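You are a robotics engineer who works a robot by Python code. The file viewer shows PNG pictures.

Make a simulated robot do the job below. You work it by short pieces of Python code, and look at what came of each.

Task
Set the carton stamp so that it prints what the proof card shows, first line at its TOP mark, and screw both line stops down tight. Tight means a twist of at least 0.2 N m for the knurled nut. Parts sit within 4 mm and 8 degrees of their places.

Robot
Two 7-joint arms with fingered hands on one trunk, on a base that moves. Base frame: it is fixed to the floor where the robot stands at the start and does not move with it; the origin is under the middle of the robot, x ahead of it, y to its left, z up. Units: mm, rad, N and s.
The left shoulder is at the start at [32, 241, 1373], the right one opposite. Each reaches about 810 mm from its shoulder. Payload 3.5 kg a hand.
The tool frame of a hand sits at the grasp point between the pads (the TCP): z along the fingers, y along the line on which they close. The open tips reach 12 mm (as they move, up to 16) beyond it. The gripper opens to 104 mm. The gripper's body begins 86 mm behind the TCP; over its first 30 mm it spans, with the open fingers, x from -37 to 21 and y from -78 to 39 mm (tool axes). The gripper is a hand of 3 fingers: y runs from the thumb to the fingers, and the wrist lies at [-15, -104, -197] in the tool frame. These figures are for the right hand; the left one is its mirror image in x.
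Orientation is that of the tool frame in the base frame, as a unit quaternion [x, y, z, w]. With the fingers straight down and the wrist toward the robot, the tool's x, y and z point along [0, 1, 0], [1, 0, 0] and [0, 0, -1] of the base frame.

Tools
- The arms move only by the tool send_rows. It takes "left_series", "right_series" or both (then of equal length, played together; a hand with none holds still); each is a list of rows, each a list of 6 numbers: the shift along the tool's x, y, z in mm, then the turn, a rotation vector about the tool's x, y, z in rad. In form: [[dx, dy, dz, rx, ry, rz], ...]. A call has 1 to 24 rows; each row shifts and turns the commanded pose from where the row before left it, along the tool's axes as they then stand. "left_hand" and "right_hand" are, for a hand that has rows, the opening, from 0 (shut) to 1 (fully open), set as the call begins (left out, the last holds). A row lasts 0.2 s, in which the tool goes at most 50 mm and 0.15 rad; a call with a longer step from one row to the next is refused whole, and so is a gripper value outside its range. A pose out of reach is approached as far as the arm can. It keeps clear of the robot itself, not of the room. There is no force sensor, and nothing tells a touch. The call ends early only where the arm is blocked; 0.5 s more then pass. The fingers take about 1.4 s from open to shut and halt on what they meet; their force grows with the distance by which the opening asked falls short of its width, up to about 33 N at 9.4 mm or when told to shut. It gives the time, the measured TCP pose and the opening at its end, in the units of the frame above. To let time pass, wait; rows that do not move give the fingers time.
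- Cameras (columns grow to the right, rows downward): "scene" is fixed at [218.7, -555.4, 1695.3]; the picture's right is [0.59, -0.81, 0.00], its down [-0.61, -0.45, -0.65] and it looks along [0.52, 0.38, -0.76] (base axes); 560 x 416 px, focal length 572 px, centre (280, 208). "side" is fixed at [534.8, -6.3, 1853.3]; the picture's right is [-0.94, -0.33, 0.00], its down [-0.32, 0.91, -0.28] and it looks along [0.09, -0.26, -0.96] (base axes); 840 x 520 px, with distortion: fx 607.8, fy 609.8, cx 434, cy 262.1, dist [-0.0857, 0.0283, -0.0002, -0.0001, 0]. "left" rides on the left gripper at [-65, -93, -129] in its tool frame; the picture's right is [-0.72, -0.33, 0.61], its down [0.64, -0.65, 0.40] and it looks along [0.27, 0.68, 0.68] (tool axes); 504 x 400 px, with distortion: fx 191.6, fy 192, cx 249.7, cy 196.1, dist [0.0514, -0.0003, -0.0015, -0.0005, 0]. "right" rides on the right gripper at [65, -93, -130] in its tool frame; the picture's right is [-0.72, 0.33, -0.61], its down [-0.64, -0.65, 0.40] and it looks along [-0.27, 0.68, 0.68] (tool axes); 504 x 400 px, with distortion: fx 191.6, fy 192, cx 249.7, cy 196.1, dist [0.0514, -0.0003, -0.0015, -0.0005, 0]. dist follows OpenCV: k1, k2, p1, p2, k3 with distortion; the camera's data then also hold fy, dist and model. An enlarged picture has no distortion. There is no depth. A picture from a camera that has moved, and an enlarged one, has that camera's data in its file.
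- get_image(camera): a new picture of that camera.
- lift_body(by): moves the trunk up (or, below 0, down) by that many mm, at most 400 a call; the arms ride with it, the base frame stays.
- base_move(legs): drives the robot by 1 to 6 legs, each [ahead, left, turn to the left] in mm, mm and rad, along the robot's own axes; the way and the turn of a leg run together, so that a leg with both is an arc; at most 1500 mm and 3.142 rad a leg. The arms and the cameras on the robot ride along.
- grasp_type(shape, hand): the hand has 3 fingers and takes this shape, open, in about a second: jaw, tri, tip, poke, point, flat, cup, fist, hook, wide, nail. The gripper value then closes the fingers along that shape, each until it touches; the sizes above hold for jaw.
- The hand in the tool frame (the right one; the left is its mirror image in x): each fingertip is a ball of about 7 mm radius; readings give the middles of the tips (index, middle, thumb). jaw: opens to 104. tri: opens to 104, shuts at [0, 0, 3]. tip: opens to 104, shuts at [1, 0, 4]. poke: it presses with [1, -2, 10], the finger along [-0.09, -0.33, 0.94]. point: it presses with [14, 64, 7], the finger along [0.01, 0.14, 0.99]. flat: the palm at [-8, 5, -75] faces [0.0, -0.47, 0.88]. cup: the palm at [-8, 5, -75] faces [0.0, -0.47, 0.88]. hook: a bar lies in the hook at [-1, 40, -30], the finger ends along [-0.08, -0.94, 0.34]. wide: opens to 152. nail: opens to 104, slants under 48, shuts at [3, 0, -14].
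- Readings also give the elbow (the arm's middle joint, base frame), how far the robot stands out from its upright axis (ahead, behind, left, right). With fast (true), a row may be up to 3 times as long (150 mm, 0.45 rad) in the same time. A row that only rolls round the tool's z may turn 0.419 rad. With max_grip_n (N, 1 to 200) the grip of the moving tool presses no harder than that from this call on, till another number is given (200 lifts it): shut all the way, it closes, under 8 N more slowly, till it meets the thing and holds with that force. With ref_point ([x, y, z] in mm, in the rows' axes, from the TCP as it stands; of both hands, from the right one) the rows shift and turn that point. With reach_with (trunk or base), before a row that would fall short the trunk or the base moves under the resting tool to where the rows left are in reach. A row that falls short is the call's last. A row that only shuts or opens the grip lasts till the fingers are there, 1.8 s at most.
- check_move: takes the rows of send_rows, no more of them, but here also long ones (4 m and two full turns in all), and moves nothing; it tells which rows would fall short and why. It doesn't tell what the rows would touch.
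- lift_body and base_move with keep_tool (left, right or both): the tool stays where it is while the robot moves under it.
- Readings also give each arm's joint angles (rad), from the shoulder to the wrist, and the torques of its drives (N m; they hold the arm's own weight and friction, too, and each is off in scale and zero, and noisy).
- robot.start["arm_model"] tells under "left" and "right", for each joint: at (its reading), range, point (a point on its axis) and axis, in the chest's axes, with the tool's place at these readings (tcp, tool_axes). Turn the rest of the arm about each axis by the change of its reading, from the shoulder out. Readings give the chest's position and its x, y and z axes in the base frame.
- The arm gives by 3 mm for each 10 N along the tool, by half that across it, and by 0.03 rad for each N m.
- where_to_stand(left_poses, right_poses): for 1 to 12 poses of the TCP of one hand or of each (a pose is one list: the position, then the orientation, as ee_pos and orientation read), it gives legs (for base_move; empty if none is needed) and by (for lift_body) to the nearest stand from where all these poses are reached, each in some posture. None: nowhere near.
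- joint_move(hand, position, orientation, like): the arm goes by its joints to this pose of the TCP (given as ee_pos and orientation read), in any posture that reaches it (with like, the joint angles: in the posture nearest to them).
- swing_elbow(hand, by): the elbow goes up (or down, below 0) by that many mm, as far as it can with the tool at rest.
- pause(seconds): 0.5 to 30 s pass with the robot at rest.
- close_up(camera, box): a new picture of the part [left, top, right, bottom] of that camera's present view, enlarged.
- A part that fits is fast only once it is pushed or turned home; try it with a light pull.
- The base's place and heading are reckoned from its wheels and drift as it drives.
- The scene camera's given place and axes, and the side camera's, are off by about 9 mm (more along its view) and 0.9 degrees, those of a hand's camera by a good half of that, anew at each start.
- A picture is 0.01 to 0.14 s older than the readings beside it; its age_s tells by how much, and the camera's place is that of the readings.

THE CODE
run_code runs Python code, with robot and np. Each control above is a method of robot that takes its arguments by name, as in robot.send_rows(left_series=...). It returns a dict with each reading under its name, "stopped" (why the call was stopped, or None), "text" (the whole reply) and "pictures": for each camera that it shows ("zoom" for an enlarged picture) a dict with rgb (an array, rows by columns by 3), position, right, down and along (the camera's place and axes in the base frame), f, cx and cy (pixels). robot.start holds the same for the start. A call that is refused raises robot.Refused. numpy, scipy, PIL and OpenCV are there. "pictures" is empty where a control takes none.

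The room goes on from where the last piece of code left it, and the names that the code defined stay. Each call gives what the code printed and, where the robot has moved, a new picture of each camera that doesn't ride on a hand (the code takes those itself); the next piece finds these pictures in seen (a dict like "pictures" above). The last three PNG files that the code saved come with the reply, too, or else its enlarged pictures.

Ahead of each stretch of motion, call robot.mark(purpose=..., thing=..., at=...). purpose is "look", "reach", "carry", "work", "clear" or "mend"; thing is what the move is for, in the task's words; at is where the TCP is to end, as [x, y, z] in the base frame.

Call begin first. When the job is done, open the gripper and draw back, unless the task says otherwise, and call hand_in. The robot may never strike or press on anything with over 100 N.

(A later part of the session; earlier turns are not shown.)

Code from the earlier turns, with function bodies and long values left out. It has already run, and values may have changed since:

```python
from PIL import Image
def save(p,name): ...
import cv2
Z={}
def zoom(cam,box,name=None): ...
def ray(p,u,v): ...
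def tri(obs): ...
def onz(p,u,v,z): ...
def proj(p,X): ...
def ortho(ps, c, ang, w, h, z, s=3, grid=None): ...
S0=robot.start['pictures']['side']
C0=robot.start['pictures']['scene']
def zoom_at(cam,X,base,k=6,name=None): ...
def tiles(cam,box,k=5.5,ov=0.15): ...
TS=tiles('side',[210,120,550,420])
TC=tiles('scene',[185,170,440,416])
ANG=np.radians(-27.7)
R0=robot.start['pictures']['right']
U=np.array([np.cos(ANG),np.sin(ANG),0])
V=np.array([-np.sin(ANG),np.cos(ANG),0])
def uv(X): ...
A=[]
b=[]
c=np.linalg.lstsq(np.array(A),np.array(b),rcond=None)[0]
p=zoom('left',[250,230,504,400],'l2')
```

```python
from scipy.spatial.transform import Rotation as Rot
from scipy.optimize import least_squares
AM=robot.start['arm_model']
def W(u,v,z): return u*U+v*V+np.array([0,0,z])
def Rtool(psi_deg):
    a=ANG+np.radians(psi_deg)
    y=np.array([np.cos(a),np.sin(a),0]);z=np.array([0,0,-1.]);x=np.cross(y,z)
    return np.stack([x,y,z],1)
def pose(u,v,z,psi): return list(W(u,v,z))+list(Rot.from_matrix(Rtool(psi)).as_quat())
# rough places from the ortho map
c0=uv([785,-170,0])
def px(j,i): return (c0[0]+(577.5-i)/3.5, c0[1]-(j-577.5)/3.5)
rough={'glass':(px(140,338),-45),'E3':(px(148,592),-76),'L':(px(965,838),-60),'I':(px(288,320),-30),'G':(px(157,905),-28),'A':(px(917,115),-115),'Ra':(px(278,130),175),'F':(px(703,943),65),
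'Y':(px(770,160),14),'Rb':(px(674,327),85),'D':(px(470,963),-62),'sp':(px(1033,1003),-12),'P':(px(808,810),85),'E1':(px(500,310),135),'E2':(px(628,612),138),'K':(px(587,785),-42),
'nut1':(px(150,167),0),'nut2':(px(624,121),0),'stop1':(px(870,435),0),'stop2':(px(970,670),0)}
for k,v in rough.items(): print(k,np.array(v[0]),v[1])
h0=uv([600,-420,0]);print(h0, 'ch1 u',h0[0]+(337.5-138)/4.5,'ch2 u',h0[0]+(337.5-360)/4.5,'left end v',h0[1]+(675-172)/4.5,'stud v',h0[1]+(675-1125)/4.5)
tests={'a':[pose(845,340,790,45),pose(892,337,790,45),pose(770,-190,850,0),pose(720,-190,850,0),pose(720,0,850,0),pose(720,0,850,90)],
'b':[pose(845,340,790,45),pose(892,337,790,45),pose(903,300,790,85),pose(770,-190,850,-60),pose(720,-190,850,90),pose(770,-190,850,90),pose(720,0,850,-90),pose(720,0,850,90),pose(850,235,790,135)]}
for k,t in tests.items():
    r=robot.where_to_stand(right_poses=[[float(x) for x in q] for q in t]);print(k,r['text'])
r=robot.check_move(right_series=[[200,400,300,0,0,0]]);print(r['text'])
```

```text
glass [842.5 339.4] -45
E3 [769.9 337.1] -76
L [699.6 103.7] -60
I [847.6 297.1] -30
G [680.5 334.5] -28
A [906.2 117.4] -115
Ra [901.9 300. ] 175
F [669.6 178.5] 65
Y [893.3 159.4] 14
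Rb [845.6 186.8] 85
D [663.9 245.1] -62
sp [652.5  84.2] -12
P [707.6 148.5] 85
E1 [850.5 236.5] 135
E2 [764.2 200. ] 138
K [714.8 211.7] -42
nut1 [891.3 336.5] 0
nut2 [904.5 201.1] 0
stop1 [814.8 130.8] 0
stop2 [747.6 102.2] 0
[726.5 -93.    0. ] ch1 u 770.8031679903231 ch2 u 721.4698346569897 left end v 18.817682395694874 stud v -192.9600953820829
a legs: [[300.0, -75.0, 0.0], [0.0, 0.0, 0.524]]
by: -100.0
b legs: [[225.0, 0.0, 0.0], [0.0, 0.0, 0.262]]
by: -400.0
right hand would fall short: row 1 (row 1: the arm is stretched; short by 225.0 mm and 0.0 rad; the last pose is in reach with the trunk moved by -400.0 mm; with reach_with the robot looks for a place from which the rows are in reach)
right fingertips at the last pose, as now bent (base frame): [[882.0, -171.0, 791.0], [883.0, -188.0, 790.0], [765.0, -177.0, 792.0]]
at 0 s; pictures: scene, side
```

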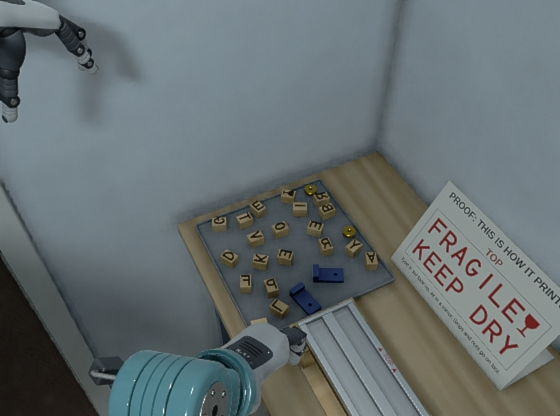

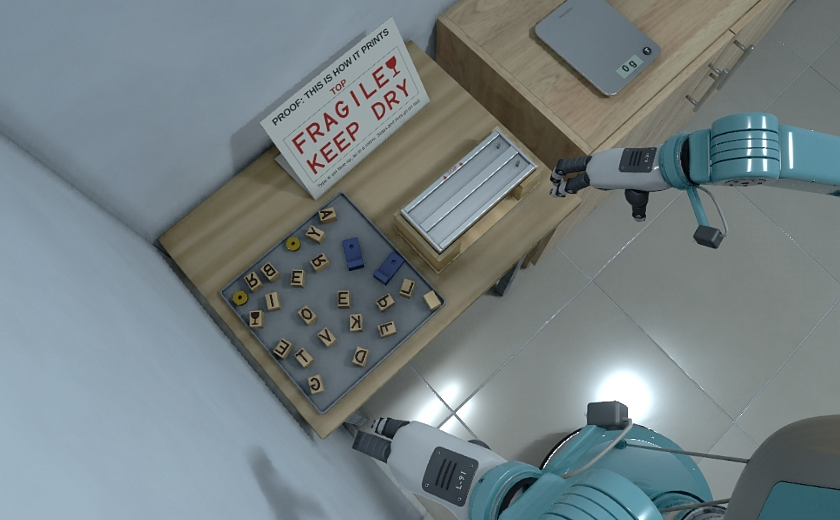

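```python
class Arm:
    def __init__(s,side):
        m=AM[side];s.q0=np.array(m['at']);s.rng=np.array(m['range']);s.P=np.array(m['point']);s.A=np.array(m['axis']);s.A/=np.linalg.norm(s.A,axis=1)[:,None]
        s.t=np.array(m['tcp']);s.R=Rot.from_matrix(np.array(m['tool_axes']).T).as_matrix()
    def fk(s,q):
        R=np.eye(3);t=np.zeros(3);ps=[];ax=[]
        for i in range(7):
            a=s.A[i];th=q[i]-s.q0[i];K=np.array([[0,-a[2],a[1]],[a[2],0,-a[0]],[-a[1],a[0],0]])
            Ri=np.eye(3)+np.sin(th)*K+(1-np.cos(th))*K@K
            ps.append(R@s.P[i]+t);ax.append(R@a)
            t=R@(s.P[i]-Ri@s.P[i])+t;R=R@Ri
        return R@s.t+t,R@s.R,np.array(ps),np.array(ax)
    def ik(s,p,R,q,it=60,m=0.03):
        q=np.array(q,float)
        for k in range(it):
            pp,RR,ps,ax=s.fk(q)
            e=np.r_[(p-pp)/300,Rot.from_matrix(R@RR.T).as_rotvec()]
            if np.linalg.norm(e)<1e-3: return q,True
            J=np.r_[np.cross(ax,pp-ps).T/300,ax.T]
            free=np.ones(7,bool)
            for _ in range(3):
                Jf=J*free
                dq=Jf.T@np.linalg.solve(Jf@Jf.T+1e-3*np.eye(6),e)
                bad=((q<=s.rng[:,0]+m+1e-9)&(dq<0))|((q>=s.rng[:,1]-m-1e-9)&(dq>0))
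                if not bad.any():break
                free&=~bad
            n=np.abs(dq).max()
            if n>0.3:dq*=0.3/n
            q=np.clip(q+dq,s.rng[:,0]+m,s.rng[:,1]-m)
        return q,False
AR=Arm('right');AL=Arm('left')
def chest(u,v,head,z,pitch,fw):
    a=ANG+np.radians(head);Rc=Rot.from_euler('ZY',[a,np.radians(pitch)]).as_matrix()
    return W(u,v,z)+fw*np.array([np.cos(a),np.sin(a),0]),Rc
def yawrange(arm,ch,P,start=30):
    pc,Rc=ch;res=[]
    pl=Rc.T@(P-pc)
    q0=None
    for st in (start,60,0,90,-30):
        q,ok=arm.ik(pl,Rc.T@Rtool(st),arm.q0,150)
        if ok:q0=q;break
    if q0 is None:return None
    for sg in(-1,1):
        q=q0;a=st
        while abs(a)<260:
            q,ok=arm.ik(pl,Rc.T@Rtool(a+sg*10),q,40)
            if not ok:break
            a+=sg*10
        res.append(a)
    return tuple(res)
pts={k:W(*v[0],785) for k,v in rough.items() if k in('glass','G','A','Ra','E1','nut1','sp','E2')}
pts.update({'h1L':W(771,10,860),'h2L':W(721,10,860),'h1R':W(771,-193,860),'h2R':W(721,-193,860)})
import time
for st in [(300,70,28,1150,15,80),(300,70,28,1250,5,40),(300,70,10,1150,15,80),(250,70,28,1000,30,170),(350,70,28,1150,15,80),(350,70,45,1150,15,80)]:
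    t=time.time();ch=chest(*st);print(st,uv(ch[0]+ch[1]@[20,-240,0]),{k:yawrange(AR,ch,P) for k,P in pts.items()},round(time.time()-t,1))
```

```text
(300, 70, 28, 1150, 15, 80) [ 500.4  -95.3 1144.8] {'glass': (-40, 130), 'G': (-10, 200), 'A': (-90, 180), 'Ra': (-40, 110), 'sp': (90, 260), 'E1': (-50, 160), 'E2': (-40, 260), 'nut1': (-30, 110), 'h1L': (60, 260), 'h2L': (90, 260), 'h1R': (20, 240), 'h2R': (40, 250)} 1.8
(300, 70, 28, 1250, 5, 40) [ 465.6 -113.8 1248.3] {'glass': (0, 80), 'G': (-20, 150), 'A': (-70, 110), 'Ra': (0, 70), 'sp': (-70, 260), 'E1': (-40, 110), 'E2': (-100, 170), 'nut1': (30, 50), 'h1L': (-80, 260), 'h2L': (-70, 260), 'h1R': (-250, 230), 'h2R': (-260, 260)} 1.0
(300, 70, 10, 1150, 15, 80) [ 439.5 -149.1 1144.8] {'glass': (30, 80), 'G': (20, 140), 'A': (-70, 110), 'Ra': (20, 60), 'sp': (-40, 260), 'E1': (-30, 110), 'E2': (-30, 170), 'nut1': None, 'h1L': (-70, 260), 'h2L': (50, 260), 'h1R': (-90, 230), 'h2R': (30, 250)} 1.5
(250, 70, 28, 1000, 30, 170) [528.1 -54.  990. ] {'glass': (-80, 170), 'G': (-50, 260), 'A': (-100, 240), 'Ra': (-90, 160), 'sp': None, 'E1': (-90, 250), 'E2': (-40, 30), 'nut1': (-70, 150), 'h1L': (80, 260), 'h2L': None, 'h1R': (20, 140), 'h2R': (40, 140)} 2.3
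(350, 70, 28, 1150, 15, 80) [ 550.4  -95.3 1144.8] {'glass': (-50, 150), 'G': (0, 210), 'A': (-70, 240), 'Ra': (-60, 140), 'sp': (-50, -10), 'E1': (-40, 240), 'E2': (-30, 260), 'nut1': (-40, 130), 'h1L': (90, 260), 'h2L': None, 'h1R': (40, 250), 'h2R': (60, 230)} 2.4
(350, 70, 45, 1150, 15, 80) [ 589.9  -29.5 1144.8] {'glass': (-40, 240), 'G': (-10, 260), 'A': (-80, 260), 'Ra': (-60, 230), 'sp': None, 'E1': (-50, 260), 'E2': (-40, 260), 'nut1': (-60, 180), 'h1L': None, 'h2L': None, 'h1R': (20, 190), 'h2R': (30, 180)} 2.2
at 0 s; pictures: none, as the robot has not moved
```

```python
import re
st=robot.start
p0=np.array(st['right_ee_pos']);Rr0=Rot.from_quat(st['right_orientation']).as_matrix()
def probe(P):
    d=Rr0.T@(np.array(P)-p0)
    r=robot.check_move(right_series=[[*map(float,d),0,0,0]]);t=r['text']
    m=re.search(r'trunk moved by (-?[\d.]+)',t)
    if m:return float(m.group(1))
    return 0 if 'fall short' not in t else t[:0] or None
for z in (1100,950,800,650):
    print(z,[(x,probe([x,-225,z])) for x in range(500,1101,40)])
r=robot.check_move(right_series=[[150,700,300,0,0,0]]);print(r['text'])
r=robot.check_move(right_series=[[10,10,30,0,0,0]]);print(r['text'],r.keys())
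```

```text
1100 [(500, 0), (540, 0), (580, 0), (620, 0), (660, 0), (700, 0), (740, -150.0), (780, -150.0), (820, None), (860, None), (900, -150.0), (940, None), (980, -150.0), (1020, None), (1060, None), (1100, None)]
950 [(500, 0), (540, 0), (580, 0), (620, 0), (660, 0), (700, -150.0), (740, -150.0), (780, -250.0), (820, -450.0), (860, -150.0), (900, -150.0), (940, -300.0), (980, -150.0), (1020, -300.0), (1060, None), (1100, -150.0)]
800 [(500, 0), (540, 0), (580, 0), (620, -100.0), (660, -200.0), (700, -250.0), (740, -300.0), (780, -350.0), (820, -450.0), (860, -450.0), (900, -300.0), (940, -300.0), (980, -300.0), (1020, -300.0), (1060, -150.0), (1100, -150.0)]
650 [(500, -150.0), (540, -150.0), (580, -200.0), (620, -250.0), (660, -250.0), (700, -300.0), (740, -350.0), (780, -400.0), (820, -450.0), (860, -450.0), (900, -300.0), (940, -300.0), (980, -300.0), (1020, -300.0), (1060, -300.0), (1100, -300.0)]
right hand would fall short: row 1 (row 1: the arm is stretched; short by 497.0 mm and 0.0 rad; no clear posture reaches the last pose from here; it does with the base 450.0 mm ahead and 0.0 to the left and the trunk moved by -300.0; with reach_with the robot looks for a place from which the rows are in reach)
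right fingertips at the last pose, as now bent (base frame): [[1182.0, -220.0, 791.0], [1183.0, -237.0, 790.0], [1065.0, -227.0, 792.0]]
every row is in reach
right fingertips at the last pose, as now bent (base frame): [[492.0, -361.0, 1061.0], [493.0, -378.0, 1060.0], [375.0, -367.0, 1062.0]] dict_keys(['stopped', 'text', 'every row is in reach', 'right fingertips at the last pose, as now bent (base frame)', 'pictures'])
at 0 s; pictures: scene, side
```

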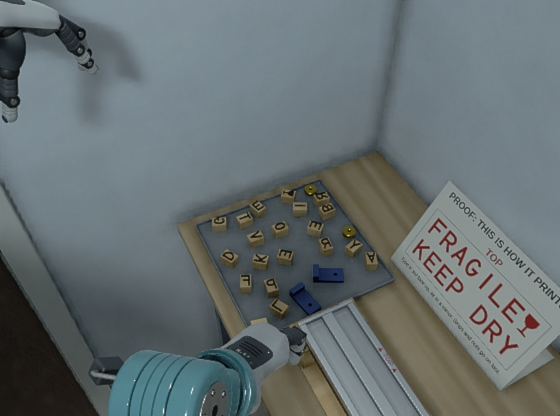

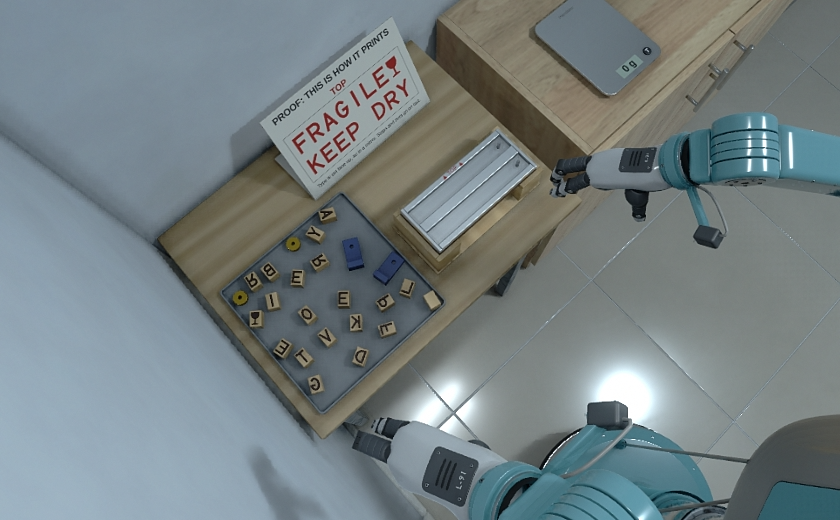

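```python
def probe(P):
    d=Rr0.T@(np.array(P)-p0)
    t=robot.check_move(right_series=[[*map(float,d),0,0,0]])['text']
    m=re.search(r'last pose is in reach with the trunk moved by (-?[\d.]+)',t)
    if m:return float(m.group(1))
    return 0 if 'fall short' not in t else None
res={}
for z in (900,750,600,450):
    out=[(x,probe([x,-225,z])) for x in range(400,941,12)]
    d={}
    for x,b in out: d[b]=x
    res[z]=d;print(z,d)
```

```text
900 {0: 652, -100.0: 664, -150.0: 688, -200.0: 760, -250.0: 736, -300.0: 796, -350.0: 808, -400.0: 832, None: 940}
750 {0: 532, -100.0: 580, -150.0: 628, -200.0: 664, -250.0: 712, -300.0: 736, -350.0: 772, -400.0: 844, -450.0: 868, None: 940}
600 {-100.0: 412, -150.0: 496, -200.0: 568, -250.0: 628, -300.0: 676, -350.0: 724, -400.0: 820, -450.0: 856, None: 940}
450 {-250.0: 460, -300.0: 556, -350.0: 628, -400.0: 688, -450.0: 796, None: 940}
at 0 s; pictures: scene, side
```

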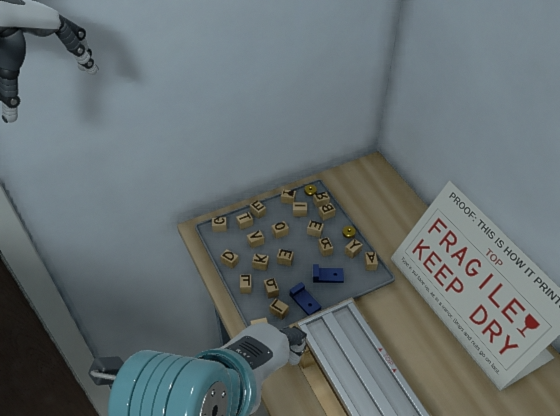

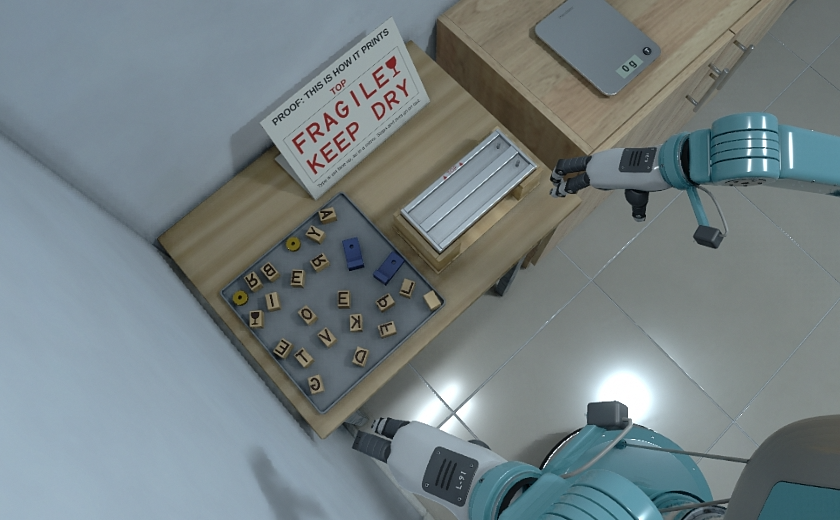

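```python
def chest2(u,v,head,by):
    fw=np.interp(-by,[0,100,200,250,300,350,400,450],[12,8,12,25,45,68,100,160]);pt=np.interp(-by,[0,200,300,450],[-2,0,8,30])
    return chest(u,v,head,1373+by,pt,fw)
# closed-form-ish test over the elbow circle by multi-start
rng=np.random.default_rng(0)
seeds=[AR.q0,[0.5,1.2,0.3,1.5,0.5,-1.0,0.5],[0.8,1.5,0,1.2,0,-1.2,1.5],[0.8,1.0,-0.5,1.0,0,-1.5,-1.0],[1.0,1.5,0.5,1.0,1.5,-1.0,2.0],[1.0,1.5,0.5,1.0,-1.5,-1.0,-2.0]]
def feas(ch,P,psi,m=0.08):
    pc,Rc=ch
    for s in seeds:
        q,ok=AR.ik(Rc.T@(P-pc),Rc.T@Rtool(psi),s,50,m)
        if ok:return q
    return None
need={'glass':(842,339,782,135),'E3':(770,337,782,104),'I':(848,297,782,150),'G':(680,334,782,152),'A':(906,117,782,65),'Ra0':(902,300,782,-5),'Ra180':(902,300,782,175),'E1':(850,236,782,135),'sp':(652,84,782,-12),'nut1':(891,336,775,60),'Y':(893,159,782,14),
'h2L0':(721,10,870,0),'h2M0':(721,-110,870,0),'h1L180':(771,10,870,180),'h1M180':(771,-100,870,180),'h2R180':(721,-130,870,180),'n2a':(721,-193,855,0),'n2b':(721,-193,855,170),'st':(721,-160,870,0)}
for st_ in [(350,50,28,-100),(350,50,28,-200),(380,60,28,-100),(380,60,40,-100),(330,90,50,-100),(330,90,50,0),(300,100,60,-100),(400,50,28,-50)]:
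    ch=chest2(*st_);t=time.time()
    bad=[k for k,(u,v,z,ps) in need.items() if feas(ch,W(u,v,z),ps) is None]
    print(st_,uv(ch[0]+ch[1]@[20,-240,0]),bad,round(time.time()-t,1))
```

```text
(350, 50, 28, -100) [ 487.4 -148.8 1273.3] ['glass', 'E3', 'I', 'G', 'Ra0', 'Ra180', 'E1', 'nut1', 'h2M0', 'st'] 1.9
(350, 50, 28, -200) [ 490.9 -146.9 1173. ] ['glass', 'I', 'Ra180', 'h2L0', 'h2M0', 'n2a', 'st'] 1.4
(380, 60, 28, -100) [ 517.4 -138.8 1273.3] ['glass', 'I', 'G', 'Ra0', 'Ra180', 'E1', 'nut1', 'h2M0', 'n2a', 'st'] 1.9
(380, 60, 40, -100) [ 555.7 -105.9 1273.3] ['glass', 'I', 'Ra180', 'h2L0', 'h2M0', 'n2a', 'st'] 1.3
(330, 90, 50, -100) [ 531.8  -42.8 1273.3] ['glass', 'I', 'Ra180', 'h2L0', 'h2M0'] 1.0
(330, 90, 50, 0) [ 534.4  -39.8 1373.7] ['glass', 'I', 'Ra180', 'E1'] 0.8
(300, 100, 60, -100) [ 521.8    4.2 1273.3] ['Ra180', 'h2L0'] 0.4
(400, 50, 28, -50) [ 539.2 -147.8 1323.5] ['glass', 'E3', 'I', 'G', 'Ra0', 'Ra180', 'E1', 'nut1'] 1.5
at 0 s; pictures: none, as the robot has not moved
```

```python
import itertools
need2={k:v for k,v in need.items() if k in('glass','I','G','Ra0','E1','sp','h2L0','h2M0','h1L180','h2R180','n2a','n2b','st','Y')}
need2['h2L0']=(721,0,890,0);need2['h2M0']=(721,-80,890,0)
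def feas2(ch,P,psi,m):
    pc,Rc=ch
    for s in seeds[:4]:
        q,ok=AR.ik(Rc.T@(P-pc),Rc.T@Rtool(psi),s,30,m)
        if ok:return q
out=[];t=time.time()
for st_ in itertools.product((270,300,330,360),(70,110),(50,60,70,80),(-50,-100,-150)):
    ch=chest2(*st_)
    bad=[k for k,(u,v,z,ps) in need2.items() if feas2(ch,W(u,v,z),ps,0.1) is None]
    out.append((len(bad),st_,bad))
out.sort(key=lambda x:x[0])
for o in out[:25]:print(o)
print(time.time()-t)
```

```text
(0, (270, 110, 80, -50), [])
(1, (270, 70, 80, -50), ['I'])
(1, (270, 70, 80, -100), ['h2L0'])
(1, (270, 110, 70, -100), ['h2L0'])
(1, (270, 110, 80, -100), ['h2L0'])
(1, (300, 110, 70, -50), ['h2L0'])
(1, (330, 110, 60, -50), ['h2L0'])
(2, (270, 70, 70, -50), ['glass', 'I'])
(2, (270, 70, 70, -100), ['h2L0', 'h2M0'])
(2, (270, 110, 60, -50), ['glass', 'I'])
(2, (270, 110, 60, -150), ['h2L0', 'h2M0'])
(2, (270, 110, 70, -50), ['glass', 'I'])
(2, (300, 70, 70, -50), ['I', 'h2L0'])
(2, (300, 70, 70, -100), ['h2L0', 'h2M0'])
(2, (300, 70, 80, -50), ['h2L0', 'h2M0'])
(2, (300, 70, 80, -100), ['h2L0', 'h2M0'])
(2, (300, 110, 60, -100), ['h2L0', 'h2M0'])
(2, (300, 110, 70, -100), ['h2L0', 'h2M0'])
(2, (300, 110, 80, -50), ['h2L0', 'h2M0'])
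(2, (300, 110, 80, -100), ['h2L0', 'h2M0'])
(2, (330, 70, 60, -100), ['h2L0', 'h2M0'])
(2, (330, 70, 70, -100), ['h2L0', 'h2M0'])
(2, (330, 110, 50, -100), ['h2L0', 'h2M0'])
(2, (330, 110, 60, -100), ['h2L0', 'h2M0'])
(2, (330, 110, 70, -50), ['h2L0', 'h2M0'])
36.17442274093628
at 0 s; pictures: none, as the robot has not moved
```

```python
def fkv(arm,Q):
    N=len(Q);R=np.tile(np.eye(3),(N,1,1));t=np.zeros((N,3));ps=[];ax=[]
    for i in range(7):
        a=arm.A[i];th=(Q[:,i]-arm.q0[i])[:,None,None];K=np.array([[0,-a[2],a[1]],[a[2],0,-a[0]],[-a[1],a[0],0]])
        Ri=np.eye(3)+np.sin(th)*K+(1-np.cos(th))*(K@K)
        ps.append(R@arm.P[i]+t);ax.append(R@a)
        t=np.einsum('nij,nj->ni',R,arm.P[i]-Ri@arm.P[i])+t;R=R@Ri
    return R@arm.t+t,R@arm.R,np.stack(ps,1),np.stack(ax,1)
def ikv(arm,P,R,Q,it=60,m=0.05):
    Q=Q.copy();lo=arm.rng[:,0]+m;hi=arm.rng[:,1]-m
    for k in range(it):
        pp,RR,ps,ax=fkv(arm,Q)
        e=np.c_[(P-pp)/300,Rot.from_matrix(R@RR.transpose(0,2,1)).as_rotvec()]
        J=np.concatenate([np.cross(ax,pp[:,None]-ps)/300,ax],2).transpose(0,2,1)
        free=np.ones_like(Q)
        for _ in range(2):
            Jf=J*free[:,None]
            dq=np.einsum('nji,nj->ni',Jf,np.linalg.solve(Jf@Jf.transpose(0,2,1)+2e-3*np.eye(6),e[...,None])[...,0])
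            free*=~(((Q<=lo+1e-9)&(dq<0))|((Q>=hi-1e-9)&(dq>0)))
        dq*=np.minimum(1,0.4/(np.abs(dq).max(1)+1e-9))[:,None]
        Q=np.clip(Q+dq,lo,hi)
    return Q,np.linalg.norm(e,axis=1)<3e-3,ps
def allsol(ch,P,psi,n=200,m=0.05):
    pc,Rc=ch;Q=rng.uniform(AR.rng[:,0],AR.rng[:,1],(n,7))
    Q,ok,ps=ikv(AR,Rc.T@(P-pc),Rc.T@Rtool(psi),Q,m=m);return Q[ok],ps[ok,3]
np.set_printoptions(precision=2)
ch=chest2(300,105,65,-100)
for k,(u,v,z,ps) in need2.items():
    Q,E=allsol(ch,W(u,v,z),ps)
    sel=Q[:,5]<0
    print(k,len(Q),sel.sum())
    if sel.any(): print('   ',Q[sel].min(0),Q[sel].max(0),E[sel].min(0).round(),E[sel].max(0).round())
```

```text
glass 90 30
    [ 0.45  0.13 -2.01  0.85 -1.51 -1.62 -2.56] [ 1.28  0.89  2.52  0.85  2.81 -0.83 -1.63] [ 155. -456. -235.] [ 288. -305. -105.]
I 103 44
    [ 0.47  0.15 -2.07  0.77 -1.29 -1.81 -2.71] [ 1.13  0.9   2.16  0.78  2.81 -1.03 -1.9 ] [ 156. -458. -227.] [ 275. -315. -109.]
G 96 42
    [ 0.13 -0.35 -2.38  1.46 -1.18 -1.94 -2.95] [ 1.35  0.93  2.3   1.46  2.81 -0.44 -1.34] [  86. -466. -291.] [ 300. -159.  -69.]
Ra0 119 63
    [ 0.15 -0.33 -2.52  1.42 -1.07 -1.39 -2.06] [ 1.42  0.95  2.52  1.42  0.85 -0.09  2.51] [  90. -470. -289.] [ 314. -166.  -59.]
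E1 94 46
    [ 0.09  0.09 -2.02  1.13 -1.51 -1.91 -2.87] [ 1.32  1.17  2.52  1.13  2.81 -0.76 -1.66] [  68. -507. -264.] [ 282. -295.  -83.]
sp 114 67
    [-0.86 -0.35 -2.51  2.26 -0.72 -1.86 -2.95] [ 2.92  2.38  2.5   2.26  0.41 -1.08  2.95] [-190. -483. -219.] [ 199. -141. -148.]
Y 55 55
    [-0.48 -0.33 -2.52  1.8  -0.16 -1.07 -1.98] [ 1.35  1.38  2.51  1.8   0.16 -0.84  2.47] [ -62. -531. -302.] [ 306. -169.  -46.]
h2L0 0 0
h2M0 0 0
h1L180 156 62
    [-1.1   0.08 -2.52  1.82 -2.81 -1.96 -2.82] [ 2.89  2.29  2.49  1.82  2.73 -0.76  2.86] [-102. -542. -187.] [ 293. -293.   61.]
h2R180 136 59
    [-1.1   0.28 -2.32  1.88 -2.81 -1.96 -2.95] [ 2.21  2.52  2.32  1.88  2.44 -0.64  2.49] [-200. -532. -233.] [ 232. -348.   69.]
n2a 77 38
    [-1.09 -0.34 -2.52  2.11 -0.79 -1.82 -2.89] [ 2.92  1.59  2.52  2.12  0.82 -1.4  -0.73] [ -66. -542. -303.] [  68. -163.  -22.]
n2b 146 70
    [-1.1   0.39 -2.43  1.66 -2.81 -1.96 -2.95] [ 2.44  2.52  2.43  1.67  2.32 -0.78  2.49] [-211. -540. -232.] [ 167. -377.   41.]
st 89 37
    [-1.1  -0.3  -1.53  2.25 -0.74 -1.87 -2.95] [ 2.46  1.64  2.52  2.25  0.69 -1.48 -0.82] [  -2. -543. -300.] [ 103. -175.   -9.]
at 0 s; pictures: none, as the robot has not moved
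```

```python
np.set_printoptions(precision=1)
def orthoT(ps,u,v,w,h,z,s=8,ang=0):
    return ortho(ps,W(u,v,0)[:2],ANG+np.radians(ang),w,h,z,s)
def gam(im,g=0.6): return (255*(im/255.)**g).astype(np.uint8)
def gridded(im,s,step=10):
    im=im.copy();H,Wd=im.shape[:2]
    for k in range(-50,51):
        x=int(round(Wd/2+k*step*s));y=int(round(H/2+k*step*s))
        for yy in range(-50,51):
            y2=int(round(H/2+yy*step*s))
            if 0<=x<Wd and 0<=y2<H: cv2.drawMarker(im,(x,y2),(255,255,0) if (k or yy) else (255,0,0),cv2.MARKER_CROSS,5,1)
    return im
a=np.concatenate([gam(orthoT(TS,754,102,80,50,769,s=8,ang=12)),gam(orthoT(TS,820,131,80,50,769,s=8,ang=62))],0)
b=np.concatenate([gam(orthoT(TC,744,102,80,50,769,s=8,ang=12)),gam(orthoT(TC,810,131,80,50,769,s=8,ang=62))],0)
Image.fromarray(gridded(np.concatenate([a,b],1),8)).save('a.png')
p=zoom('right',[160,125,225,175],'r2')
p=zoom('left',[365,140,430,190],'l3')
```

```text
at 0 s; pictures: a.png, r2.png, l3.png
```

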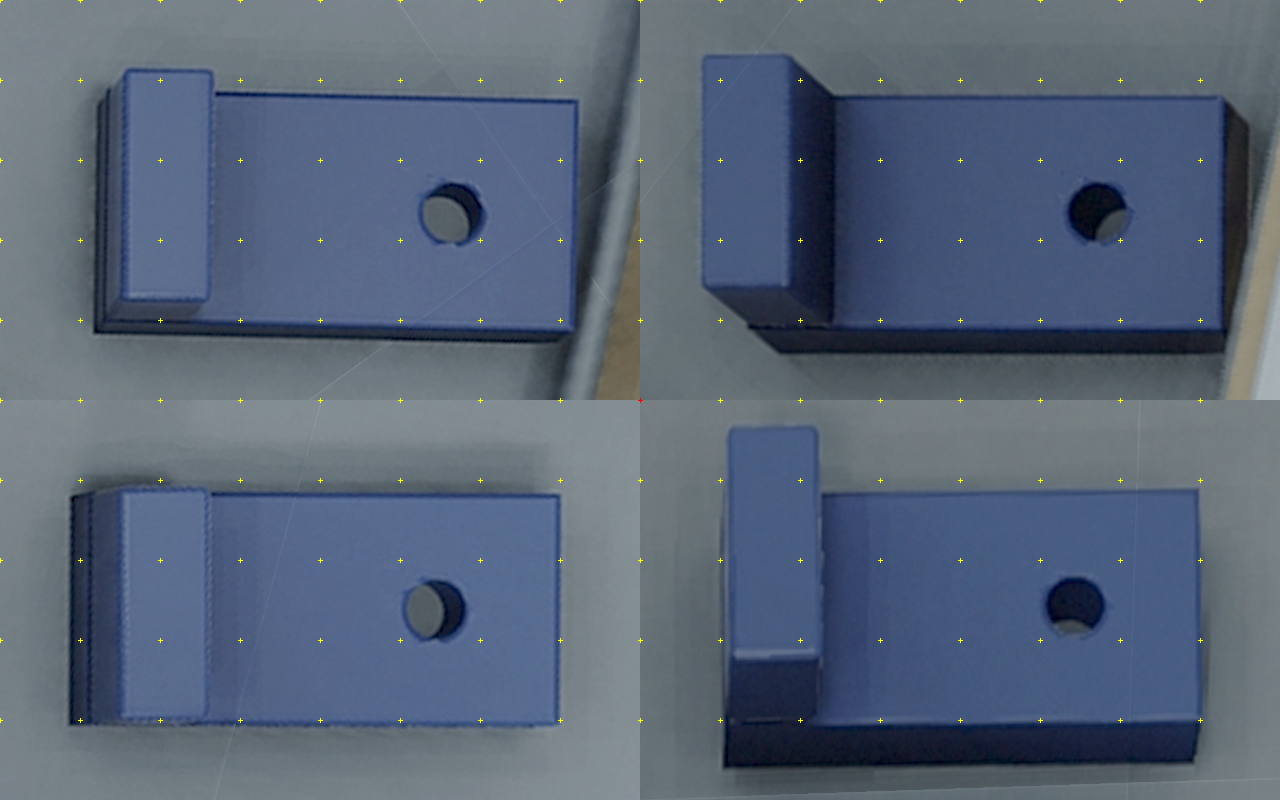

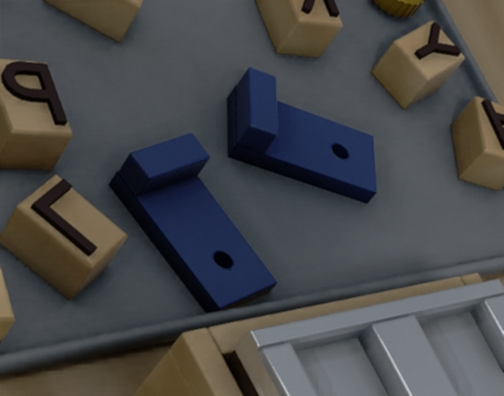

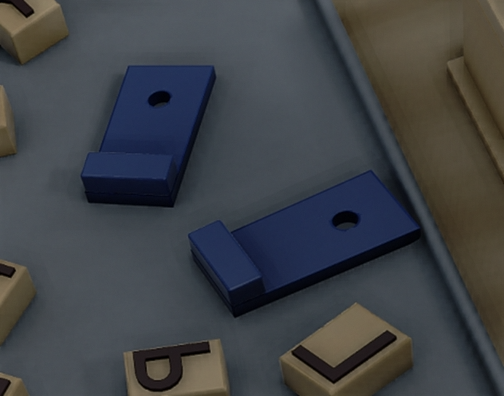

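```python
np.set_printoptions(precision=2)
for st_ in [(285,90,75,-80),(270,90,85,-80)]:
    ch=chest2(*st_);print(st_,uv(ch[0]+ch[1]@[20,-240,0]))
    for k,(u,v,z,ps) in {**need2,'E3':need['E3'],'D':(664,245,782,118),'h2L180':(721,-30,870,180)}.items():
        Q,E=allsol(ch,W(u,v,z),ps,n=300)
        sel=(Q[:,5]<0)&(Q[:,1]>0.2)&(Q[:,0]<2)
        if sel.any():
            Qs=Q[sel];mg=np.minimum(Qs-AR.rng[:,0],AR.rng[:,1]-Qs).min(1);i=mg.argmax()
            print(k,sel.sum(),round(mg[i],2),Qs[i],uv(ch[0]+ch[1]@E[sel][i]).round())
        else: print(k,'NONE',len(Q))
pc=np.array(st['chest position']);Rc=np.array(st['chest axes']).T
for qt in ([-0.15,0.1,0,0.35,0,-0.3,0.7],[-0.3,0.08,-0.2,0.6,0.2,-0.6,0.7]):
  print(qt)
  for s in np.linspace(0,1,9):
    q=AL.q0+(np.array(qt)-AL.q0)*s;p,R,ps,ax=AL.fk(q)
    ptsL=[ps[3],ps[5],p,p+R@[-65,-93,-129],p+R@[0,70,0],p+R@[0,-70,0]]
    print(round(s,2),(pc+Rc@p).round(),[int((pc+Rc@x)@V) for x in ptsL])
```

```text
(285, 90, 75, -80) [ 524.28   55.7  1293.42]
glass 102 0.78 [ 0.29  0.79 -0.23  0.81  1.59 -1.21 -1.71] [ 752.   91. 1096.]
I 64 0.69 [ 0.36  0.89 -0.5   0.72  1.8  -1.3  -2.  ] [ 768.   91. 1116.]
G 53 1.06 [ 0.29  1.01 -0.89  1.46  1.78 -0.82 -1.44] [ 779.   62. 1129.]
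Ra0 49 0.84 [ 0.54  1.09 -1.28  1.41  0.49 -1.16  2.15] [ 796.   81. 1160.]
E1 82 0.92 [-0.13  1.   -0.18  1.06  1.91 -1.09 -1.8 ] [ 770.   -1. 1125.]
sp 66 0.32 [-0.83  0.59 -0.36  2.19 -0.41 -1.62  2.23] [ 637. -146. 1097.]
Y 51 0.68 [-0.48  0.29  0.59  1.73  0.07 -0.96  0.71] [ 595.  -71. 1027.]
h2L0 NONE 0
h2M0 30 0.06 [ 1.64  1.53  2.5   2.37 -0.56 -1.56 -2.94] [ 816.  -24. 1270.]
h1L180 78 0.37 [ 1.12  0.44  2.19  1.74 -1.65 -1.59  2.16] [ 729.  241. 1168.]
h2R180 90 0.36 [ 1.9   1.28  2.21  1.76 -2.49 -0.76  2.21] [ 827.   42. 1299.]
n2a 43 0.29 [-0.71  1.37 -1.66  1.97 -0.72 -1.52 -2.71] [ 790.  -75. 1227.]
n2b 83 0.28 [ 1.77  1.52  2.28  1.51 -2.53 -0.91  2.28] [ 816.  -25. 1274.]
st 36 0.26 [-0.3   1.44 -2.04  2.11 -0.67 -1.57 -2.74] [ 803.  -50. 1235.]
E3 83 1.01 [ 0.63  1.23 -1.54  1.51  1.81 -0.1  -0.64] [ 811.   59. 1193.]
D 76 0.63 [ 0.75  1.33 -1.94  1.89 -0.76 -0.17  1.73] [ 817.   40. 1215.]
h2L180 103 0.37 [ 0.91  1.94 -2.19  1.91  2.29 -0.77 -2.64] [ 784.  -96. 1332.]
(270, 90, 85, -80) [ 511.6    97.77 1293.42]
glass 84 0.84 [-0.06  0.92 -0.01  0.88  1.78 -1.16 -1.76] [ 753.   99. 1109.]
I 65 0.74 [-0.01  1.03 -0.29  0.77  2.01 -1.25 -2.08] [ 768.  105. 1132.]
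G 39 0.94 [-0.21  1.11 -0.43  1.53  1.85 -0.77 -1.52] [ 775.   73. 1145.]
Ra0 57 0.85 [-0.21  1.12 -0.42  1.48  0.38 -1.16  2.05] [ 778.   73. 1150.]
E1 77 0.68 [-0.47  0.87  0.36  1.04  1.78 -1.22 -1.86] [ 743.   19. 1113.]
sp 60 0.24 [ 0.6   1.02 -2.32  2.19  0.24 -1.64 -2.69] [ 765.  162. 1139.]
Y 62 0.52 [-0.63  0.24  0.79  1.71  0.18 -0.88  0.7 ] [ 589.  -59. 1046.]
h2L0 34 0.09 [-0.25  1.59 -1.81  2.43 -0.42 -1.55 -2.91] [ 812.   60. 1273.]
h2M0 40 0.26 [-0.36  1.46 -1.98  2.26 -0.59 -1.62 -2.69] [ 805.   42. 1242.]
h1L180 88 0.28 [ 0.86  0.62  2.28  1.66 -1.55 -1.73  2.1 ] [ 719.  248. 1131.]
h2R180 54 0.41 [ 1.82  1.51  2.15  1.62 -2.42 -0.88  2.12] [ 813.   70. 1277.]
n2a 39 0.4 [-0.64  1.17 -1.91  1.81 -0.63 -1.61 -2.44] [ 771.  -15. 1183.]
n2b 27 0.56 [-0.59  1.38 -1.9   1.32 -2.28 -1.14  2.14] [ 797.   20. 1228.]
st 39 0.4 [-0.74  1.28 -1.74  1.97 -0.67 -1.6  -2.55] [ 785.   -4. 1211.]
E3 90 0.8 [-0.34  0.4   0.57  1.55  1.05 -1.1  -1.02] [ 638.   24. 1028.]
D 56 0.62 [ 0.49  1.47 -1.85  1.9  -1.33 -0.33  2.32] [ 810.   94. 1238.]
h2L180 73 0.22 [-0.66  1.8  -1.35  1.82 -2.64 -0.7   2.46] [ 814.  100. 1322.]
[-0.15, 0.1, 0, 0.35, 0, -0.3, 0.7]
0.0 [ 525.    4. 1267.] [308, 212, 247, 146, 280, 215]
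0.12 [ 558.   21. 1171.] [308, 263, 278, 192, 314, 241]
0.25 [ 566.   48. 1059.] [305, 306, 305, 233, 346, 264]
0.38 [543.  83. 941.] [299, 337, 325, 265, 369, 281]
0.5 [485. 123. 824.] [291, 353, 334, 284, 381, 287]
0.62 [394. 166. 721.] [280, 354, 330, 287, 379, 281]
0.75 [274. 209. 640.] [268, 339, 312, 276, 363, 261]
0.88 [132. 250. 590.] [255, 312, 282, 251, 334, 230]
1.0 [-22. 286. 576.] [242, 275, 242, 216, 295, 190]
[-0.3, 0.08, -0.2, 0.6, 0.2, -0.6, 0.7]
0.0 [ 525.    4. 1267.] [308, 212, 247, 146, 280, 215]
0.12 [ 541.   14. 1163.] [305, 252, 263, 179, 297, 228]
0.25 [ 531.   29. 1050.] [299, 283, 272, 206, 308, 235]
0.38 [494.  49. 935.] [289, 303, 273, 223, 310, 235]
0.5 [426.  75. 826.] [276, 310, 264, 229, 303, 225]
0.62 [329. 105. 730.] [261, 304, 245, 224, 285, 205]
0.75 [207. 138. 656.] [245, 286, 218, 208, 259, 177]
0.88 [ 65. 174. 612.] [227, 258, 184, 183, 225, 143]
1.0 [-88. 211. 603.] [211, 225, 146, 151, 188, 104]
at 0 s; pictures: none, as the robot has not moved
```

```python
pc0=np.array(st['chest position']);Rc0=Rot.from_matrix(np.array(st['chest axes']).T).as_matrix()
def rows_from(p,R,targets):
    rows=[]
    for P,Rn in targets:
        rows.append([*map(float,R.T@(P-p)),*map(float,Rot.from_matrix(R.T@Rn).as_rotvec())]);p,R=P,Rn
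    return rows
def emu(st_,wps):
    pc,Rc=chest2(*st_);M=Rc0@Rc.T
    wp=[wps[0]]
    for a,b in zip(wps[:-1],wps[1:]):
        if abs(b[3]-a[3])>150: wp.append(tuple((np.array(a)+b)/2))
        wp.append(b)
    T=[(pc0+M@(W(*w[:3])-pc),M@Rtool(w[3])) for w in wp]
    t=robot.check_move(right_series=rows_from(p0,Rr0,T))['text']
    if 'every row' in t:return 'ok'
    m=re.search(r'\(row (\d+): ([^;]*);([^;]*)',t)
    return (wp[int(m.group(1))-1],m.group(2),m.group(3)) if m else t
def pp(name,psi,pl,psi2):
    u,v=rough[name][0]
    return [(760,120,900,45),(u,v,830,psi),(u,v,782,psi),(u,v,870,psi),(*pl,890,psi2),(*pl,852,psi2),(*pl,890,psi2),(760,120,900,45)]
cases={'glass90':pp('glass',45,(771,9),90),'glass180':pp('glass',135,(771,9),180),'I180':pp('I',150,(771,-55),180),'G180':pp('G',152,(771,-75),180),'Ra':pp('Ra',-5,(721,-15),180),'Ra1':pp('Ra',-5,(771,-120),180),
'Y0':pp('Y',14,(721,9),0),'E1':pp('E1',135,(721,-100),0),'F':pp('F',65,(771,-140),0),'K180':pp('K',138,(721,-140),180),'sp':pp('sp',-12,(721,-55),0),'nut':pp('nut1',60,(721,-193),0),'nutb':pp('nut1',60,(721,-193),120),'E3':pp('E3',104,(771,-15),180)}
for st_ in [(285,90,75,-80),(330,90,50,-100),(350,60,35,-150),(280,100,55,-170)]:
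    print(st_,uv(chest2(*st_)[0]+chest2(*st_)[1]@[20,-240,0]))
    for k,c in cases.items(): print('  ',k,emu(st_,c))
```

```text
(285, 90, 75, -80) [ 524.28   55.7  1293.42]
   glass90 ok
   glass180 ok
   I180 ok
   G180 ok
   Ra ok
   Ra1 ok
   Y0 ok
   E1 ((721, -100, 890, 0), "the arm would meet the robot's body", ' short by 36.0 mm and 0.227 rad')
   F ok
   K180 ok
   sp ((np.float64(652.4857154189732), np.float64(84.24123237271854), 870, -12), 'joint 4 at its end (1 is at the shoulder)', ' short by 7.0 mm and 0.0 rad')
   nut ((721, -193, 890, 0), "the arm would meet the robot's body", ' short by 76.0 mm and 0.14 rad')
   nutb ok
   E3 ok
(330, 90, 50, -100) [ 531.85  -42.82 1273.35]
   glass90 ok
   glass180 ok
   I180 ((np.float64(847.6285725618303), np.float64(297.0983752298614), 782, 150), 'the arm is stretched', ' short by 12.0 mm and 0.0 rad')
   G180 ok
   Ra ok
   Ra1 ok
   Y0 ((721, 9, 890, 0), 'joint 4 at its end (1 is at the shoulder)', ' short by 51.0 mm and 0.052 rad')
   E1 ((721, -100, 890, 0), 'joint 4 at its end (1 is at the shoulder)', ' short by 67.0 mm and 0.436 rad')
   F ((771, -140, 890, 0), 'joint 4 at its end (1 is at the shoulder)', ' short by 251.0 mm and 0.855 rad')
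   K180 ok
   sp ((721, -55, 890, 0), 'joint 4 at its end (1 is at the shoulder)', ' short by 138.0 mm and 0.192 rad')
   nut ((760, 120, 900, 45), 'joint 4 at its end (1 is at the shoulder)', ' short by 226.0 mm and 0.559 rad')
   nutb ok
   E3 ok
(350, 60, 35, -150) [ 512.23 -119.39 1223.17]
   glass90 ok
   glass180 ((np.float64(842.4857154189732), np.float64(339.3840895155757), 830, 135), 'the arm is stretched', ' short by 14.0 mm and 0.087 rad')
   I180 ((np.float64(847.6285725618303), np.float64(297.0983752298614), 830, 150), 'the arm is stretched', ' short by 14.0 mm and 0.105 rad')
   G180 ok
   Ra ok
   Ra1 ok
   Y0 ((721, 9, 890, 0), 'joint 4 at its end (1 is at the shoulder)', ' short by 44.0 mm and 0.052 rad')
   E1 ((721, -100, 890, 0), 'joint 4 at its end (1 is at the shoulder)', ' short by 114.0 mm and 0.733 rad')
   F ((771, -140, 890, 0), 'joint 4 at its end (1 is at the shoulder)', ' short by 249.0 mm and 0.855 rad')
   K180 ok
   sp ((np.float64(652.4857154189732), np.float64(84.24123237271854), 830, -12), "the arm would meet the robot's body", ' short by 19.0 mm and 0.14 rad')
   nut ((721, -193, 890, 0), 'joint 4 at its end (1 is at the shoulder)', ' short by 195.0 mm and 0.367 rad')
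   nutb ok
   E3 ok
(280, 100, 55, -170) [ 494.26  -12.43 1203.1 ]
   glass90 ok
   glass180 ok
   I180 ok
   G180 ok
   Ra ok
   Ra1 ok
   Y0 ((721, 9, 890, 0), 'joint 4 at its end (1 is at the shoulder)', ' short by 91.0 mm and 0.105 rad')
   E1 ((721, -100, 890, 0), 'joint 4 at its end (1 is at the shoulder)', ' short by 95.0 mm and 0.628 rad')
   F ((np.float64(669.6285725618303), np.float64(178.52694665843282), 830, 65), 'joint 4 at its end (1 is at the shoulder)', ' short by 129.0 mm and 0.349 rad')
   K180 ok
   sp ((np.float64(652.4857154189732), np.float64(84.24123237271854), 830, -12), 'joint 4 at its end (1 is at the shoulder)', ' short by 133.0 mm and 0.995 rad')
   nut ((721, -193, 890, 0), 'joint 4 at its end (1 is at the shoulder)', ' short by 185.0 mm and 0.349 rad')
   nutb ok
   E3 ok
at 0 s; pictures: scene, side
```

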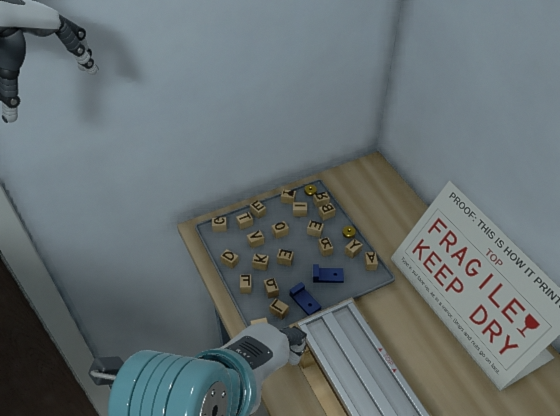

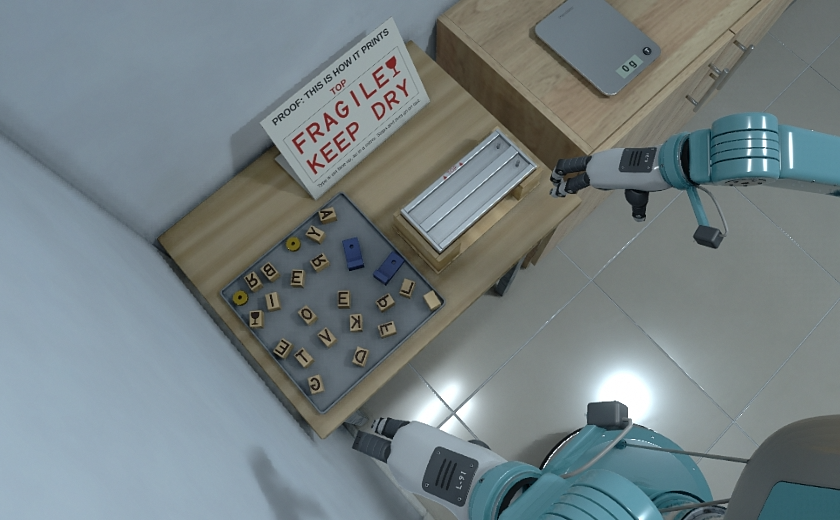

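```python
import io,contextlib
def pp(name,psi,pl,psi2,mid=(780,120,890,90)):
    u,v=map(float,rough[name][0])
    return [mid,(u,v,820,psi),(u,v,782,psi),(u,v,830,psi),(*pl,885,psi2),(*pl,852,psi2),(*pl,885,psi2),mid]
L1={'glass':pp('glass',135,(771,9),180),'I':pp('I',150,(771,-55),180),'Ra':pp('Ra',-5,(771,-120),180),'F':pp('F',65,(771,-140),0),'L':pp('L',120,(771,-35),180)}
L2={'Y':pp('Y',14,(721,9),0),'Rb':pp('Rb',85,(721,-15),0),'P':pp('P',85,(721,-78),0),'E1':pp('E1',135,(721,-100),0),'E2':pp('E2',138,(721,-120),0),'sp':pp('sp',168,(721,-57),180),'st1':pp('stop1',62,(721,-155),0),'st2':pp('stop2',12,(771,-155),0),'nut1':pp('nut1',70,(721,-193),150)}
t=time.time()
for b in [(285,90,75),(250,90,75),(220,90,75),(250,90,65),(220,90,65),(250,90,85),(220,90,85)]:
    for nm,L,bys in (('L1',L1,(-150,-100,-60)),('L2',L2,(-100,-50,0))):
        print(b,nm,{by:[k for k,c in L.items() if emu((*b,by),c)!='ok'] for by in bys})
print(time.time()-t)
```

```text
(285, 90, 75) L1 {-150: ['F'], -100: [], -60: []}
(285, 90, 75) L2 {-100: ['Y', 'Rb', 'P', 'E1', 'E2', 'st1', 'st2'], -50: ['P', 'st1', 'st2'], 0: ['Rb', 'E2', 'st2']}
(250, 90, 75) L1 {-150: [], -100: [], -60: ['glass', 'I']}
(250, 90, 75) L2 {-100: [], -50: [], 0: ['E1', 'st2']}
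(220, 90, 75) L1 {-150: [], -100: ['glass', 'I'], -60: ['glass', 'I']}
(220, 90, 75) L2 {-100: [], -50: ['E1'], 0: ['E1', 'nut1']}
(250, 90, 65) L1 {-150: [], -100: ['glass', 'I'], -60: ['glass', 'I']}
(250, 90, 65) L2 {-100: [], -50: ['E1'], 0: ['E1', 'nut1']}
(220, 90, 65) L1 {-150: ['glass', 'I'], -100: ['glass', 'I'], -60: ['glass', 'I']}
(220, 90, 65) L2 {-100: ['E1'], -50: ['E1', 'nut1'], 0: ['E1', 'nut1']}
(250, 90, 85) L1 {-150: ['F'], -100: [], -60: ['I']}
(250, 90, 85) L2 {-100: ['P', 'E1', 'E2', 'st1', 'st2'], -50: ['Rb', 'P', 'E1', 'E2', 'st1', 'st2'], 0: ['Rb', 'P', 'E1', 'E2', 'st2', 'nut1']}
(220, 90, 85) L1 {-150: [], -100: ['I'], -60: ['glass', 'I']}
(220, 90, 85) L2 {-100: ['P', 'st1'], -50: ['E1'], 0: ['E1', 'st2', 'nut1']}
90.80784296989441
at 0 s; pictures: scene, side
```

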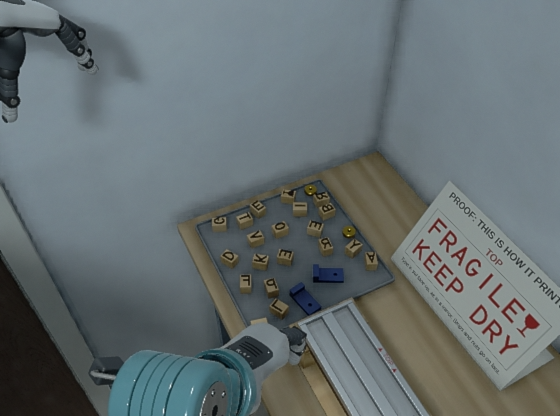

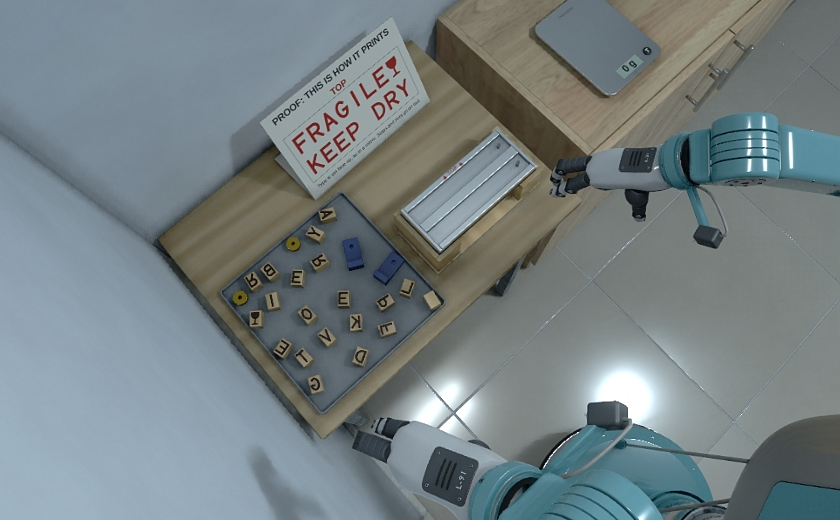

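```python
np.set_printoptions(precision=1)
for qt in ([-0.3,0.12,-0.65,0.5,0.2,-0.6,0.7],[-0.25,0.15,-0.8,0.45,0.2,-0.7,0.7],[-0.35,0.2,-0.9,0.55,0.2,-0.7,0.7]):
  print(qt)
  for s in np.linspace(0,1,9):
    q=AL.q0+(np.array(qt)-AL.q0)*s;p,R,ps,ax=AL.fk(q)
    ptsL=[ps[3],ps[5],p,p+R@[-65,-93,-129],p+R@[0,70,0],p+R@[0,-70,0]]
    P=[pc0+Rc0@x for x in ptsL]
    print(round(s,2),P[2].round(),'v',[int(x@V) for x in P],'r',[int(np.hypot(x[0],x[1])) for x in P],'wrist',uv(P[1]).round(),'elb',uv(P[0]).round())
```

```text
[-0.3, 0.12, -0.65, 0.5, 0.2, -0.6, 0.7]
0.0 [ 525.    4. 1267.] v [307, 212, 247, 146, 280, 215] r [361, 420, 524, 436, 594, 454] wrist [ 363.  212. 1464.] elb [ 189.  308. 1267.]
0.12 [ 536.   11. 1152.] v [305, 240, 258, 169, 292, 224] r [347, 462, 535, 467, 604, 466] wrist [ 395.  240. 1362.] elb [ 165.  306. 1217.]
0.25 [ 517.   24. 1029.] v [299, 258, 261, 183, 295, 227] r [327, 475, 517, 471, 584, 450] wrist [ 399.  259. 1247.] elb [ 133.  299. 1172.]
0.38 [466.  43. 907.] v [288, 267, 255, 188, 289, 220] r [303, 458, 467, 443, 531, 404] wrist [ 372.  267. 1129.] elb [  93.  289. 1134.]
0.5 [382.  69. 795.] v [275, 264, 238, 183, 272, 204] r [279, 410, 388, 384, 447, 330] wrist [ 314.  265. 1017.] elb [  48.  276. 1104.]
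0.62 [270. 100. 703.] v [260, 252, 213, 167, 247, 180] r [260, 339, 287, 297, 339, 235] wrist [227. 252. 921.] elb [  -2.  260. 1083.]
0.75 [133. 136. 640.] v [243, 230, 182, 144, 214, 150] r [249, 258, 190, 193, 232, 152] wrist [116. 231. 849.] elb [ -54.  243. 1072.]
0.88 [-19. 177. 610.] v [226, 204, 147, 116, 178, 117] r [250, 204, 177, 116, 192, 172] wrist [-12. 205. 808.] elb [-107.  226. 1071.]
1.0 [-177.  221.  619.] v [209, 176, 113, 86, 141, 84] r [263, 230, 283, 171, 279, 290] wrist [-148.  177.  803.] elb [-160.  209. 1080.]
[-0.25, 0.15, -0.8, 0.45, 0.2, -0.7, 0.7]
0.0 [ 525.    4. 1267.] v [307, 212, 247, 146, 280, 215] r [361, 420, 524, 436, 594, 454] wrist [ 363.  212. 1464.] elb [ 189.  308. 1267.]
0.12 [ 534.   13. 1149.] v [306, 237, 260, 167, 293, 226] r [348, 461, 533, 467, 602, 464] wrist [ 396.  237. 1360.] elb [ 165.  307. 1218.]
0.25 [ 512.   30. 1025.] v [301, 254, 264, 181, 299, 230] r [329, 474, 513, 468, 579, 446] wrist [ 401.  254. 1245.] elb [ 134.  301. 1174.]
0.38 [458.  54. 902.] v [292, 261, 260, 185, 294, 226] r [307, 456, 461, 438, 524, 398] wrist [ 374.  262. 1126.] elb [  96.  293. 1137.]
0.5 [372.  84. 791.] v [280, 259, 247, 180, 281, 214] r [285, 408, 381, 376, 438, 324] wrist [ 315.  260. 1013.] elb [  52.  281. 1107.]
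0.62 [257. 122. 702.] v [266, 249, 227, 167, 260, 194] r [266, 336, 284, 287, 334, 234] wrist [227. 249. 917.] elb [   3.  267. 1085.]
0.75 [120. 166. 641.] v [251, 231, 202, 147, 233, 171] r [256, 258, 204, 185, 241, 171] wrist [115. 232. 846.] elb [ -48.  252. 1073.]
0.88 [-32. 215. 616.] v [235, 210, 175, 124, 204, 146] r [255, 210, 216, 127, 228, 211] wrist [-13. 211. 805.] elb [-100.  236. 1071.]
1.0 [-187.  268.  630.] v [219, 189, 150, 101, 176, 123] r [267, 241, 326, 198, 325, 329] wrist [-149.  189.  800.] elb [-152.  220. 1078.]
[-0.35, 0.2, -0.9, 0.55, 0.2, -0.7, 0.7]
0.0 [ 525.    4. 1267.] v [307, 212, 247, 146, 280, 215] r [361, 420, 524, 436, 594, 454] wrist [ 363.  212. 1464.] elb [ 189.  308. 1267.]
0.12 [ 530.   14. 1144.] v [307, 234, 258, 165, 292, 225] r [347, 458, 530, 463, 599, 461] wrist [ 394.  235. 1355.] elb [ 163.  307. 1215.]
0.25 [ 503.   30. 1015.] v [301, 248, 260, 176, 294, 227] r [327, 466, 504, 459, 570, 437] wrist [ 394.  249. 1235.] elb [ 128.  302. 1168.]
0.38 [441.  54. 890.] v [292, 252, 253, 176, 285, 220] r [304, 441, 444, 420, 507, 382] wrist [ 362.  252. 1114.] elb [  85.  293. 1129.]
0.5 [346.  85. 779.] v [280, 246, 236, 166, 267, 204] r [282, 384, 356, 348, 413, 300] wrist [ 296.  246. 1001.] elb [  36.  280. 1099.]
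0.62 [222. 123. 693.] v [265, 231, 211, 149, 241, 182] r [265, 306, 253, 249, 301, 207] wrist [201. 231. 907.] elb [ -18.  265. 1079.]
0.75 [ 76. 167. 639.] v [249, 210, 182, 125, 209, 156] r [259, 225, 183, 144, 211, 162] wrist [ 82. 210. 841.] elb [ -74.  249. 1071.]
0.88 [-82. 216. 624.] v [232, 187, 153, 99, 177, 129] r [266, 194, 231, 123, 230, 237] wrist [-52. 187. 809.] elb [-130.  233. 1074.]
1.0 [-241.  270.  649.] v [217, 165, 127, 76, 147, 107] r [285, 253, 361, 235, 353, 371] wrist [-191.  166.  813.] elb [-185.  217. 1088.]
at 0 s; pictures: none, as the robot has not moved
```

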